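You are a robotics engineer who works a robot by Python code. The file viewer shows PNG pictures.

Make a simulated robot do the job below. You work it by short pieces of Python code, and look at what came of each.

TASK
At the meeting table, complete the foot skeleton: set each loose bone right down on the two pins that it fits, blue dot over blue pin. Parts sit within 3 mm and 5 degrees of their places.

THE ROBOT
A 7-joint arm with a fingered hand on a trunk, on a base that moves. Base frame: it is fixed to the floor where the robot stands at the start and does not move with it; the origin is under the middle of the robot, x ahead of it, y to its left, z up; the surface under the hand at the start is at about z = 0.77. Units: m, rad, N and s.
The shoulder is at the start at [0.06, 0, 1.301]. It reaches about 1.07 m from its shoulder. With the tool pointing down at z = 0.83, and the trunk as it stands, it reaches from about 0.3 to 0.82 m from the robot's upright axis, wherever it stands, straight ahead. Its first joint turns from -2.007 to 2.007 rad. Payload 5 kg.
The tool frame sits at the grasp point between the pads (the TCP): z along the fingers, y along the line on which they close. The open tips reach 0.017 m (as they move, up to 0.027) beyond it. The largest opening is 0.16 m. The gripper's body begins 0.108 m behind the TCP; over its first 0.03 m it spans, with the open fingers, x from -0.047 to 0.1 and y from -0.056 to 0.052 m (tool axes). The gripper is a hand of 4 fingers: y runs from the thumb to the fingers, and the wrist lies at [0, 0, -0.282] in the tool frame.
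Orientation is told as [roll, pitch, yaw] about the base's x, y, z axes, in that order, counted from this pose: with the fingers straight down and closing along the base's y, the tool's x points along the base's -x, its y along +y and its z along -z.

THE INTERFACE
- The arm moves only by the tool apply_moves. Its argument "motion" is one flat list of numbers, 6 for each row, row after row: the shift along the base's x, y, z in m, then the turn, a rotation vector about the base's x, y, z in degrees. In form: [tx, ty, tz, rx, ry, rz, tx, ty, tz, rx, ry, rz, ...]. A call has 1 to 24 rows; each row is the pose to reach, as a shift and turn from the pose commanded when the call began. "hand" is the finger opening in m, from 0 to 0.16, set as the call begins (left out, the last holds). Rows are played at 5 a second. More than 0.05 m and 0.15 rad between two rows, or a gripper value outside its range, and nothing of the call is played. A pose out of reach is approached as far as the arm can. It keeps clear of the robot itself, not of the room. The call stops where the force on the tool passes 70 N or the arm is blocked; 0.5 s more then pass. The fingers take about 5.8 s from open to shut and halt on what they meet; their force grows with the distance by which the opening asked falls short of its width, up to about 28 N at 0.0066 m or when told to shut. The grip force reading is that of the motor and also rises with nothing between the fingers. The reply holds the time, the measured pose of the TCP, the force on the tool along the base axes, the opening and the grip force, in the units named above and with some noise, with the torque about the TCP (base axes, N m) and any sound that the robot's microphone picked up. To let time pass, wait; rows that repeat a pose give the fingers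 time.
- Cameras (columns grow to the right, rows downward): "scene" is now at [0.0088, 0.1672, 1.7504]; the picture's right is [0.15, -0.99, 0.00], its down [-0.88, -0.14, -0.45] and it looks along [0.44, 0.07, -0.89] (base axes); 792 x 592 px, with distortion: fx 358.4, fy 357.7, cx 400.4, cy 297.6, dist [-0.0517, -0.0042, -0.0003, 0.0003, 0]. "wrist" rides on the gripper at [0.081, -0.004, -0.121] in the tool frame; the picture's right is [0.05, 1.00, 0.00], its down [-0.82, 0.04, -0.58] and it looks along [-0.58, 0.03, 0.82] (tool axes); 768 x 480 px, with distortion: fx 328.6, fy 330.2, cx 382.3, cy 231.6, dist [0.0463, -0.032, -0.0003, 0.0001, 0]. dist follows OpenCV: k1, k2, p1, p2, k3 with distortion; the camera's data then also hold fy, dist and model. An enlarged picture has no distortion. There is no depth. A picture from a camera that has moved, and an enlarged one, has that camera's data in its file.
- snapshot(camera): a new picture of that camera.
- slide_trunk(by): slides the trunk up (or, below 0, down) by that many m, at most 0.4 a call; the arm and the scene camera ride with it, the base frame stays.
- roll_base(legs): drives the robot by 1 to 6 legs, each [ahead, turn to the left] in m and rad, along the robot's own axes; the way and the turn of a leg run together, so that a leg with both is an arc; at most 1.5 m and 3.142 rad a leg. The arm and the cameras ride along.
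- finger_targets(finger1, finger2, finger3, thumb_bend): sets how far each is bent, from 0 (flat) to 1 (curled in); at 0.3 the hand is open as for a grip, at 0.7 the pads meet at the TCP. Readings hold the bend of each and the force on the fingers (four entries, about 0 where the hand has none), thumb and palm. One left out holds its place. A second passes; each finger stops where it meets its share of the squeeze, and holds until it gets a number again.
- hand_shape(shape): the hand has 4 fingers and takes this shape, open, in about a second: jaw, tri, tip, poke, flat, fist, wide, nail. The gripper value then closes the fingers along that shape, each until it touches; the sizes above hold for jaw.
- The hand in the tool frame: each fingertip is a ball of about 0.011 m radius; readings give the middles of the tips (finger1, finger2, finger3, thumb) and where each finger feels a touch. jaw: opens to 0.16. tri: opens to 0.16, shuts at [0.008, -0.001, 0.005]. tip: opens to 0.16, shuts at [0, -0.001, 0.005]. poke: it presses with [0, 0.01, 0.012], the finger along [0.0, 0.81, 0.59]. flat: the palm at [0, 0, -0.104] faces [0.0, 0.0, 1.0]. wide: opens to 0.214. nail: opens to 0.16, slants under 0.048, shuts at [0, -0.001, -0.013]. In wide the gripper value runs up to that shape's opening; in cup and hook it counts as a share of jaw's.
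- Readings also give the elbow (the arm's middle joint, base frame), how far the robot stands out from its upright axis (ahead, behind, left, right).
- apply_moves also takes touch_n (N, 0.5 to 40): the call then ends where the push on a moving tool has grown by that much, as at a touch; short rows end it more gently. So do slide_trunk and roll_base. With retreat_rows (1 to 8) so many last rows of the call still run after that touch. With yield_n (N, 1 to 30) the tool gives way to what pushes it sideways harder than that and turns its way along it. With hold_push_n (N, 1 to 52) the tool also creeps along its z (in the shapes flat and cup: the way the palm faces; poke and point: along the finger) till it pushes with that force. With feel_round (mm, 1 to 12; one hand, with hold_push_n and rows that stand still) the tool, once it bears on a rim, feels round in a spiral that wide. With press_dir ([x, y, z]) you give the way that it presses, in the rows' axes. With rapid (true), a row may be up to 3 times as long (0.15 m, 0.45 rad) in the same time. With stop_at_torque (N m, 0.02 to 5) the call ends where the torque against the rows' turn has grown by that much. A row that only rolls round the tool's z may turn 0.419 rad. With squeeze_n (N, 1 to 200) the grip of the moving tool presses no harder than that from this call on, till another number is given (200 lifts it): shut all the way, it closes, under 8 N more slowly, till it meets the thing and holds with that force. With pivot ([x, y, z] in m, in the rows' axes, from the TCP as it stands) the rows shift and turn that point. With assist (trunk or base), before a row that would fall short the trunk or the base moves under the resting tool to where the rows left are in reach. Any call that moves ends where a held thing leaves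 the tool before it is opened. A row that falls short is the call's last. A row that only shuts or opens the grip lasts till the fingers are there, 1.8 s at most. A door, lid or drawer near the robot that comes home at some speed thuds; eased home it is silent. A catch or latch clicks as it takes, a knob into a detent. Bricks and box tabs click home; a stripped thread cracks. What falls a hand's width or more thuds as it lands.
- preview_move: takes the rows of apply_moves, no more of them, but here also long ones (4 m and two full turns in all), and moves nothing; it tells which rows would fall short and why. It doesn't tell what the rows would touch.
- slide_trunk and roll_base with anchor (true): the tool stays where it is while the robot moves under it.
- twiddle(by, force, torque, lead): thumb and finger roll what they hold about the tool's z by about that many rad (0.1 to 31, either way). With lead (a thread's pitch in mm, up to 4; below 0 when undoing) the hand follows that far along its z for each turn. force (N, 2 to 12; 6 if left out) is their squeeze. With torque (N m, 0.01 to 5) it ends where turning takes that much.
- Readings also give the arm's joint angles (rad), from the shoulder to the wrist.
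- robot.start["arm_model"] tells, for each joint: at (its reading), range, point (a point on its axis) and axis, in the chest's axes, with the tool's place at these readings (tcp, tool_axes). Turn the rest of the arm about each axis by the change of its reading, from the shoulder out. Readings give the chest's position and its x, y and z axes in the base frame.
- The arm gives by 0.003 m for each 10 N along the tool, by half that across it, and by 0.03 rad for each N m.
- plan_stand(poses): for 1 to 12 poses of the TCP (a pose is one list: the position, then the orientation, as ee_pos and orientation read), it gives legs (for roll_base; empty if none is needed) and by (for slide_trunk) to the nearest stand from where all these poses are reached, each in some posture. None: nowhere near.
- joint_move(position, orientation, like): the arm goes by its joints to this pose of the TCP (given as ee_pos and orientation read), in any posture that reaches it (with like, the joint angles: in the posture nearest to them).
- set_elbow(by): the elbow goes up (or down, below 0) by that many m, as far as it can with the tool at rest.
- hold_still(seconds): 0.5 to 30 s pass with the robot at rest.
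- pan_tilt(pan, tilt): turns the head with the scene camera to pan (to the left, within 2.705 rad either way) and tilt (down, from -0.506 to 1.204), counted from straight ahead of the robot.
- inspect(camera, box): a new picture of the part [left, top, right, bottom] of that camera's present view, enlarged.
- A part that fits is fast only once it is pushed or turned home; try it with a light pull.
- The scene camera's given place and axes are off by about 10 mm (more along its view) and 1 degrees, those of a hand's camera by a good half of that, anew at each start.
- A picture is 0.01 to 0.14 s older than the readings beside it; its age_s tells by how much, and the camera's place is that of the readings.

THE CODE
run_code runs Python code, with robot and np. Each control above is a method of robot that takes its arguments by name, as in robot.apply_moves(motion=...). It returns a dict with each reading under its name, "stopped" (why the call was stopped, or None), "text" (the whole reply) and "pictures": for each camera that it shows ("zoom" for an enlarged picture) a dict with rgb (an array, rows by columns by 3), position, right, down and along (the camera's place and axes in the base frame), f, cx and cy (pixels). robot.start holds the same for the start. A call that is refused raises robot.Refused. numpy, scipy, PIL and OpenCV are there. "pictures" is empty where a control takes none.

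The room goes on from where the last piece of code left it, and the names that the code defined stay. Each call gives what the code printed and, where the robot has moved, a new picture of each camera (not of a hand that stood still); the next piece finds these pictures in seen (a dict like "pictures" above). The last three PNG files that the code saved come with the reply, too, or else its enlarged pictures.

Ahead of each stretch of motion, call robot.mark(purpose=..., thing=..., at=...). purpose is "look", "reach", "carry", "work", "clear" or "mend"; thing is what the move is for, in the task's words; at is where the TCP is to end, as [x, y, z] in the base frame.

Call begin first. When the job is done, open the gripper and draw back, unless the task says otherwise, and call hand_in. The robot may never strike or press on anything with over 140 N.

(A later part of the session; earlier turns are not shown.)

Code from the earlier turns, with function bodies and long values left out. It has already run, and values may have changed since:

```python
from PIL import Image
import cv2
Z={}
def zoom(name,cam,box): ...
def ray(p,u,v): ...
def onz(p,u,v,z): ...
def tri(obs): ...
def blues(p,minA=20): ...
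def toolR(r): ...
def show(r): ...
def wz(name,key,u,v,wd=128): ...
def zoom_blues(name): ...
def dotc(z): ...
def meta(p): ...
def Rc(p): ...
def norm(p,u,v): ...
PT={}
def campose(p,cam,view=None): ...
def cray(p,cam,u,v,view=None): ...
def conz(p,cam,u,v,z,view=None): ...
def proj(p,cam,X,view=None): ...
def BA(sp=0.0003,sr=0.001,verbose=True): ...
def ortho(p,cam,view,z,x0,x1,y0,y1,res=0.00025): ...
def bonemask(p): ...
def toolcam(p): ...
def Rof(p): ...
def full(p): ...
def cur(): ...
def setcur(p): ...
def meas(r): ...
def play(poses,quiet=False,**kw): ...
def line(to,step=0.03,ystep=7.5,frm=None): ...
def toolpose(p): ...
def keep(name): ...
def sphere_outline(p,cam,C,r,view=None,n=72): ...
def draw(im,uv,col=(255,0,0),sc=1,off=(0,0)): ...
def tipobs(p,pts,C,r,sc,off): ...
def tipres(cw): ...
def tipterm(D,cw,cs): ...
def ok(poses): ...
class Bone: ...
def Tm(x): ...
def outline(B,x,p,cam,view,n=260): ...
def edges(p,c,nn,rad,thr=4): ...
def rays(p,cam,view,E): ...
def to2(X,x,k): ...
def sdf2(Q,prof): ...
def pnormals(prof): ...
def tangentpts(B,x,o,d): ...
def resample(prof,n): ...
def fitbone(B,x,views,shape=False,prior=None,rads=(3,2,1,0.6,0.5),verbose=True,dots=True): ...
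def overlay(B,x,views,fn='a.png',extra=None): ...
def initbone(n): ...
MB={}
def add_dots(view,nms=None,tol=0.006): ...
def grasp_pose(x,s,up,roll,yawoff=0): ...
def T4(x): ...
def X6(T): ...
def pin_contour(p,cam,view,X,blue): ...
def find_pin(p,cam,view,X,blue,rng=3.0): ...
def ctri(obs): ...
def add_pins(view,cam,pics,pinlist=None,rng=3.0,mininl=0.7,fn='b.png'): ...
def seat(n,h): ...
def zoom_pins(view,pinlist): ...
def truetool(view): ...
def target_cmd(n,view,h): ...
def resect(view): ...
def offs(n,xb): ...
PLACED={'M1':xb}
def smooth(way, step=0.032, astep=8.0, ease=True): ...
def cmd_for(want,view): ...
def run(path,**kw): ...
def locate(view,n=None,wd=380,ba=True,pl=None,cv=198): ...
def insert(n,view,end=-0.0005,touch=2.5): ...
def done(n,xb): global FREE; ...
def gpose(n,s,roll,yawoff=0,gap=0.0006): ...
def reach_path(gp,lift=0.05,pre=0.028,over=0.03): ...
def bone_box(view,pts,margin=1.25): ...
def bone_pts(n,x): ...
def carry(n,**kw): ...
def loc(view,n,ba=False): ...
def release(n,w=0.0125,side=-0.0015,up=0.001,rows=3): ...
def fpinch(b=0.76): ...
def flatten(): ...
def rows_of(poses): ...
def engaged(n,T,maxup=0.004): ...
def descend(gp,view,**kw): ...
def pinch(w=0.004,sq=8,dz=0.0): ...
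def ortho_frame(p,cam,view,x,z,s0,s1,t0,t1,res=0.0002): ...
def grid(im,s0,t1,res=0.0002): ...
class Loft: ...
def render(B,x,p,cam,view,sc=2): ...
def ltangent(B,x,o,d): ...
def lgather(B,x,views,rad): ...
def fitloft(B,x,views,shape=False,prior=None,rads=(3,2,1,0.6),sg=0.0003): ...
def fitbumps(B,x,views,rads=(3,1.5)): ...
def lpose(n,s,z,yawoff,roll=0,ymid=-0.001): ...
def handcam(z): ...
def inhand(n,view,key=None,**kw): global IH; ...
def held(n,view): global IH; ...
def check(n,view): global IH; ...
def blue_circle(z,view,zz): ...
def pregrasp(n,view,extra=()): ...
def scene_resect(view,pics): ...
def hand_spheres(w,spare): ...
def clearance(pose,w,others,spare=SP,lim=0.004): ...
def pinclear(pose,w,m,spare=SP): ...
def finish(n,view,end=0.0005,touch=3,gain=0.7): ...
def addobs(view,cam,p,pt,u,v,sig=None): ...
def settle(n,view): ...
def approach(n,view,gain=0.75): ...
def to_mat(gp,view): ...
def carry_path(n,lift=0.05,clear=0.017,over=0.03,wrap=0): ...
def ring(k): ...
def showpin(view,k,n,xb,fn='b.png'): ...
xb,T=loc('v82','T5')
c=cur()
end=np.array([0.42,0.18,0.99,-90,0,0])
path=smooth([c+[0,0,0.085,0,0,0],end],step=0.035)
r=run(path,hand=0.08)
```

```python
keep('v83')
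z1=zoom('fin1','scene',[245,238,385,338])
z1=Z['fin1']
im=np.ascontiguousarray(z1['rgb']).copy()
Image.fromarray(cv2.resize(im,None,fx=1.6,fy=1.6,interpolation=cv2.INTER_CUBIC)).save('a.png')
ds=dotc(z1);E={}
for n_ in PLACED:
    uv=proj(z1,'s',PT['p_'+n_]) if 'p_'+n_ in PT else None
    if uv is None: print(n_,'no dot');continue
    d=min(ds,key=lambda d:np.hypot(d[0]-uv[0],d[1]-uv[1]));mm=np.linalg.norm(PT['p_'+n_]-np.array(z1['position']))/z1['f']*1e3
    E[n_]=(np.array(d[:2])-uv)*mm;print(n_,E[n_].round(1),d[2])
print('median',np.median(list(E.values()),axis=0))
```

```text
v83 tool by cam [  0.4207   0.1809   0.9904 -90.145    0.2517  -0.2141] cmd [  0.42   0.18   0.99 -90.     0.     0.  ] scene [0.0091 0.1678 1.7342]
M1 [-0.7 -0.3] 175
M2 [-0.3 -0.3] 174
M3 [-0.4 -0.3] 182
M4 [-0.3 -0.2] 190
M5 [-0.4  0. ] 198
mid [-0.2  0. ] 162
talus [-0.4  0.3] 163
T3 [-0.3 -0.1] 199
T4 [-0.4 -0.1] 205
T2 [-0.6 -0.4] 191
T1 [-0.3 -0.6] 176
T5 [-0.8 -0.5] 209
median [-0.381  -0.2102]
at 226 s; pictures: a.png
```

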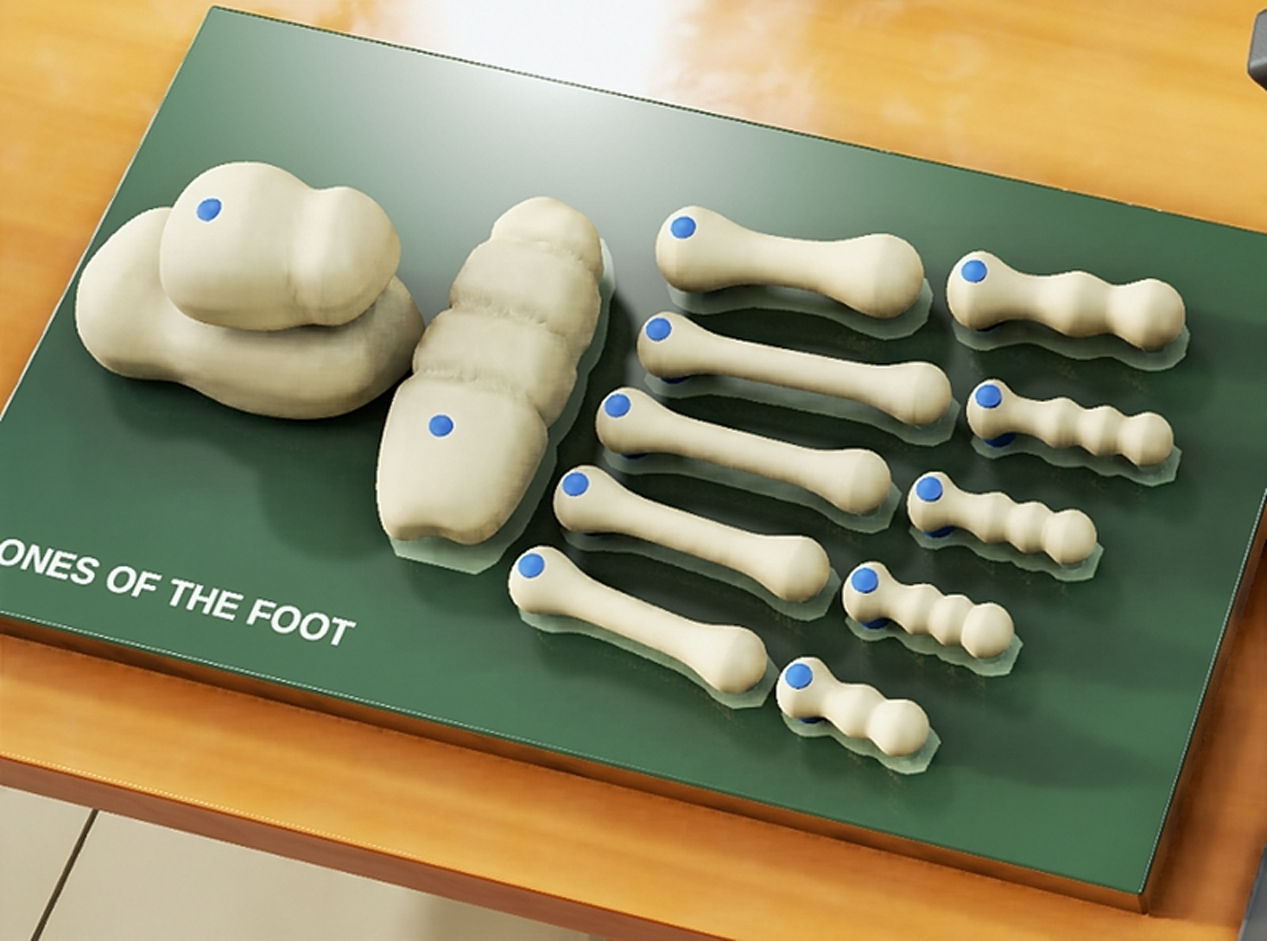

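```python
z2=zoom('fin2','scene',[296,255,386,325])
for n_ in PLACED:
    if isinstance(MB[n_],Bone):
        x=fitbone(MB[n_],PLACED[n_],[(z2,'s','v83')],shape=False,prior=[0.003,0.003,0.0003,3,1,0.5],rads=(1.5,0.8));offs(n_,x)
s0=robot.start['pictures']['scene']['rgb'];s1=robot.snapshot(camera='scene')['pictures']['scene']['rgb']
Image.fromarray(np.hstack([s0,s1])).save('a.png')
```

```text
pose [  0.5354   0.5108   0.809  -92.0406  -0.1362  -0.1303] sd [0.18 0.13 0.28 0.18 0.53 0.31] k 0.972 hd 13.83 mad 0.057 n 251 dots 1 ends -11.7 79.1
M1 over collars (along,across,up) blue [-0.09 -0.43 11.27] steel [-0.09 -0.34 11.42] yaw,roll,pitch [ 0.08 -0.14 -0.13]
pose [  0.4999   0.5121   0.8063 -95.2474  -0.4341  -0.1268] sd [0.16 0.13 0.29 0.13 0.64 0.25] k 0.967 hd 10.08 mad 0.071 n 254 dots 1 ends -8.7 98.0
M2 over collars (along,across,up) blue [-0.21  0.25  8.62] steel [-0.21 -0.02  8.81] yaw,roll,pitch [-0.18 -0.43 -0.13]
pose [  0.4705   0.5188   0.8062 -98.8203  -0.2949  -0.0954] sd [0.16 0.14 0.28 0.13 0.63 0.27] k 0.977 hd 10.14 mad 0.055 n 255 dots 1 ends -8.6 92.0
M3 over collars (along,across,up) blue [-0.18  0.28  8.48] steel [-0.19 -0.08  8.62] yaw,roll,pitch [-0.25 -0.29 -0.1 ]
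pose [   0.4416    0.5259    0.8045 -102.2745   -0.4021   -0.1443] sd [0.11 0.1  0.21 0.12 0.63 0.24] k 1.005 hd 10.03 mad 0.050 n 254 dots 1 ends -8.5 86.1
M4 over collars (along,across,up) blue [-0.7   0.67  6.82] steel [-0.7   0.44  7.01] yaw,roll,pitch [-0.17 -0.4  -0.14]
pose [   0.411     0.5323    0.8057 -106.2458   -0.1961   -0.2133] sd [0.14 0.14 0.29 0.1  0.61 0.27] k 0.971 hd 10.29 mad 0.042 n 252 dots 1 ends -8.7 81.1
M5 over collars (along,across,up) blue [-0.13 -0.48  7.95] steel [-0.13 -0.65  8.22] yaw,roll,pitch [-0.14 -0.2  -0.21]
pose [  0.4541   0.4129   0.8053 -98.6224   0.2845   0.2869] sd [0.15 0.1  0.28 0.2  0.66 0.39] k 1.009 hd 9.37 mad 0.059 n 251 dots 1 ends -8.1 55.0
T3 over collars (along,across,up) blue [ 0.   -0.14  7.67] steel [-0.   -0.15  7.44] yaw,roll,pitch [-0.01  0.28  0.29]
pose [   0.4201    0.427     0.8045 -102.1932   -0.0384    0.0171] sd [0.14 0.1  0.28 0.19 0.66 0.39] k 1.024 hd 9.28 mad 0.054 n 250 dots 1 ends -8.3 49.3
T4 over collars (along,across,up) blue [-0.4   0.37  6.89] steel [-0.4   0.32  6.87] yaw,roll,pitch [-0.06 -0.04  0.02]
pose [  0.4902   0.4006   0.8044 -95.3747   0.2473  -0.1716] sd [0.15 0.09 0.26 0.21 0.68 0.38] k 0.997 hd 9.17 mad 0.062 n 252 dots 1 ends -8.2 61.1
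T2 over collars (along,across,up) blue [-1.16  0.58  6.78] steel [-1.16  0.32  6.94] yaw,roll,pitch [-0.29  0.25 -0.17]
pose [  0.5324   0.4128   0.8077 -92.1358  -0.0913  -0.0539] sd [0.17 0.1  0.28 0.22 0.58 0.36] k 0.984 hd 12.21 mad 0.064 n 248 dots 1 ends -10.5 69.8
T1 over collars (along,across,up) blue [-0.19  0.25 10.12] steel [-0.19  0.29 10.17] yaw,roll,pitch [ 0.04 -0.09 -0.05]
pose [   0.3853    0.4407    0.8042 -106.4312   -0.1563   -0.0368] sd [0.12 0.1  0.27 0.19 0.65 0.41] k 0.995 hd 9.30 mad 0.045 n 249 dots 1 ends -8.0 43.3
T5 over collars (along,across,up) blue [-0.9   0.2   6.49] steel [-0.91  0.02  6.51] yaw,roll,pitch [-0.32 -0.16 -0.04]
at 226 s; pictures: a.png
```

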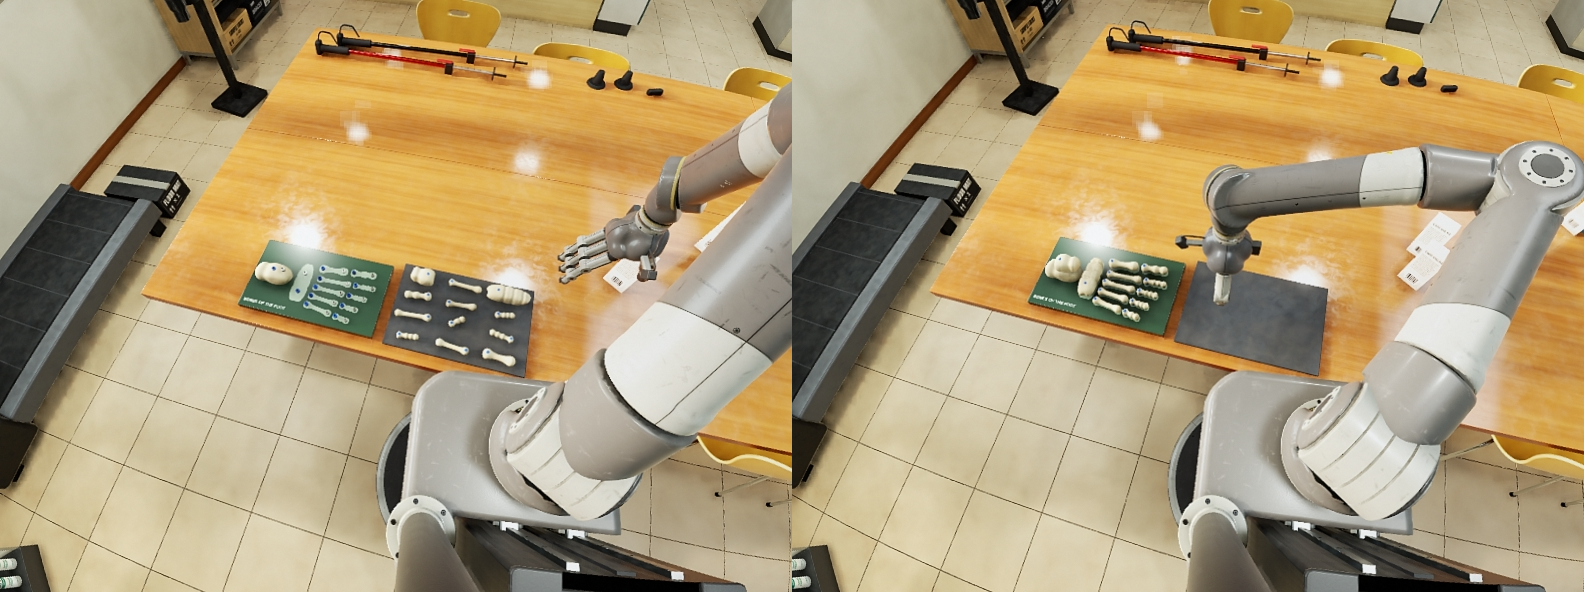

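Request:
hand_in()

```text
Handed in.
```

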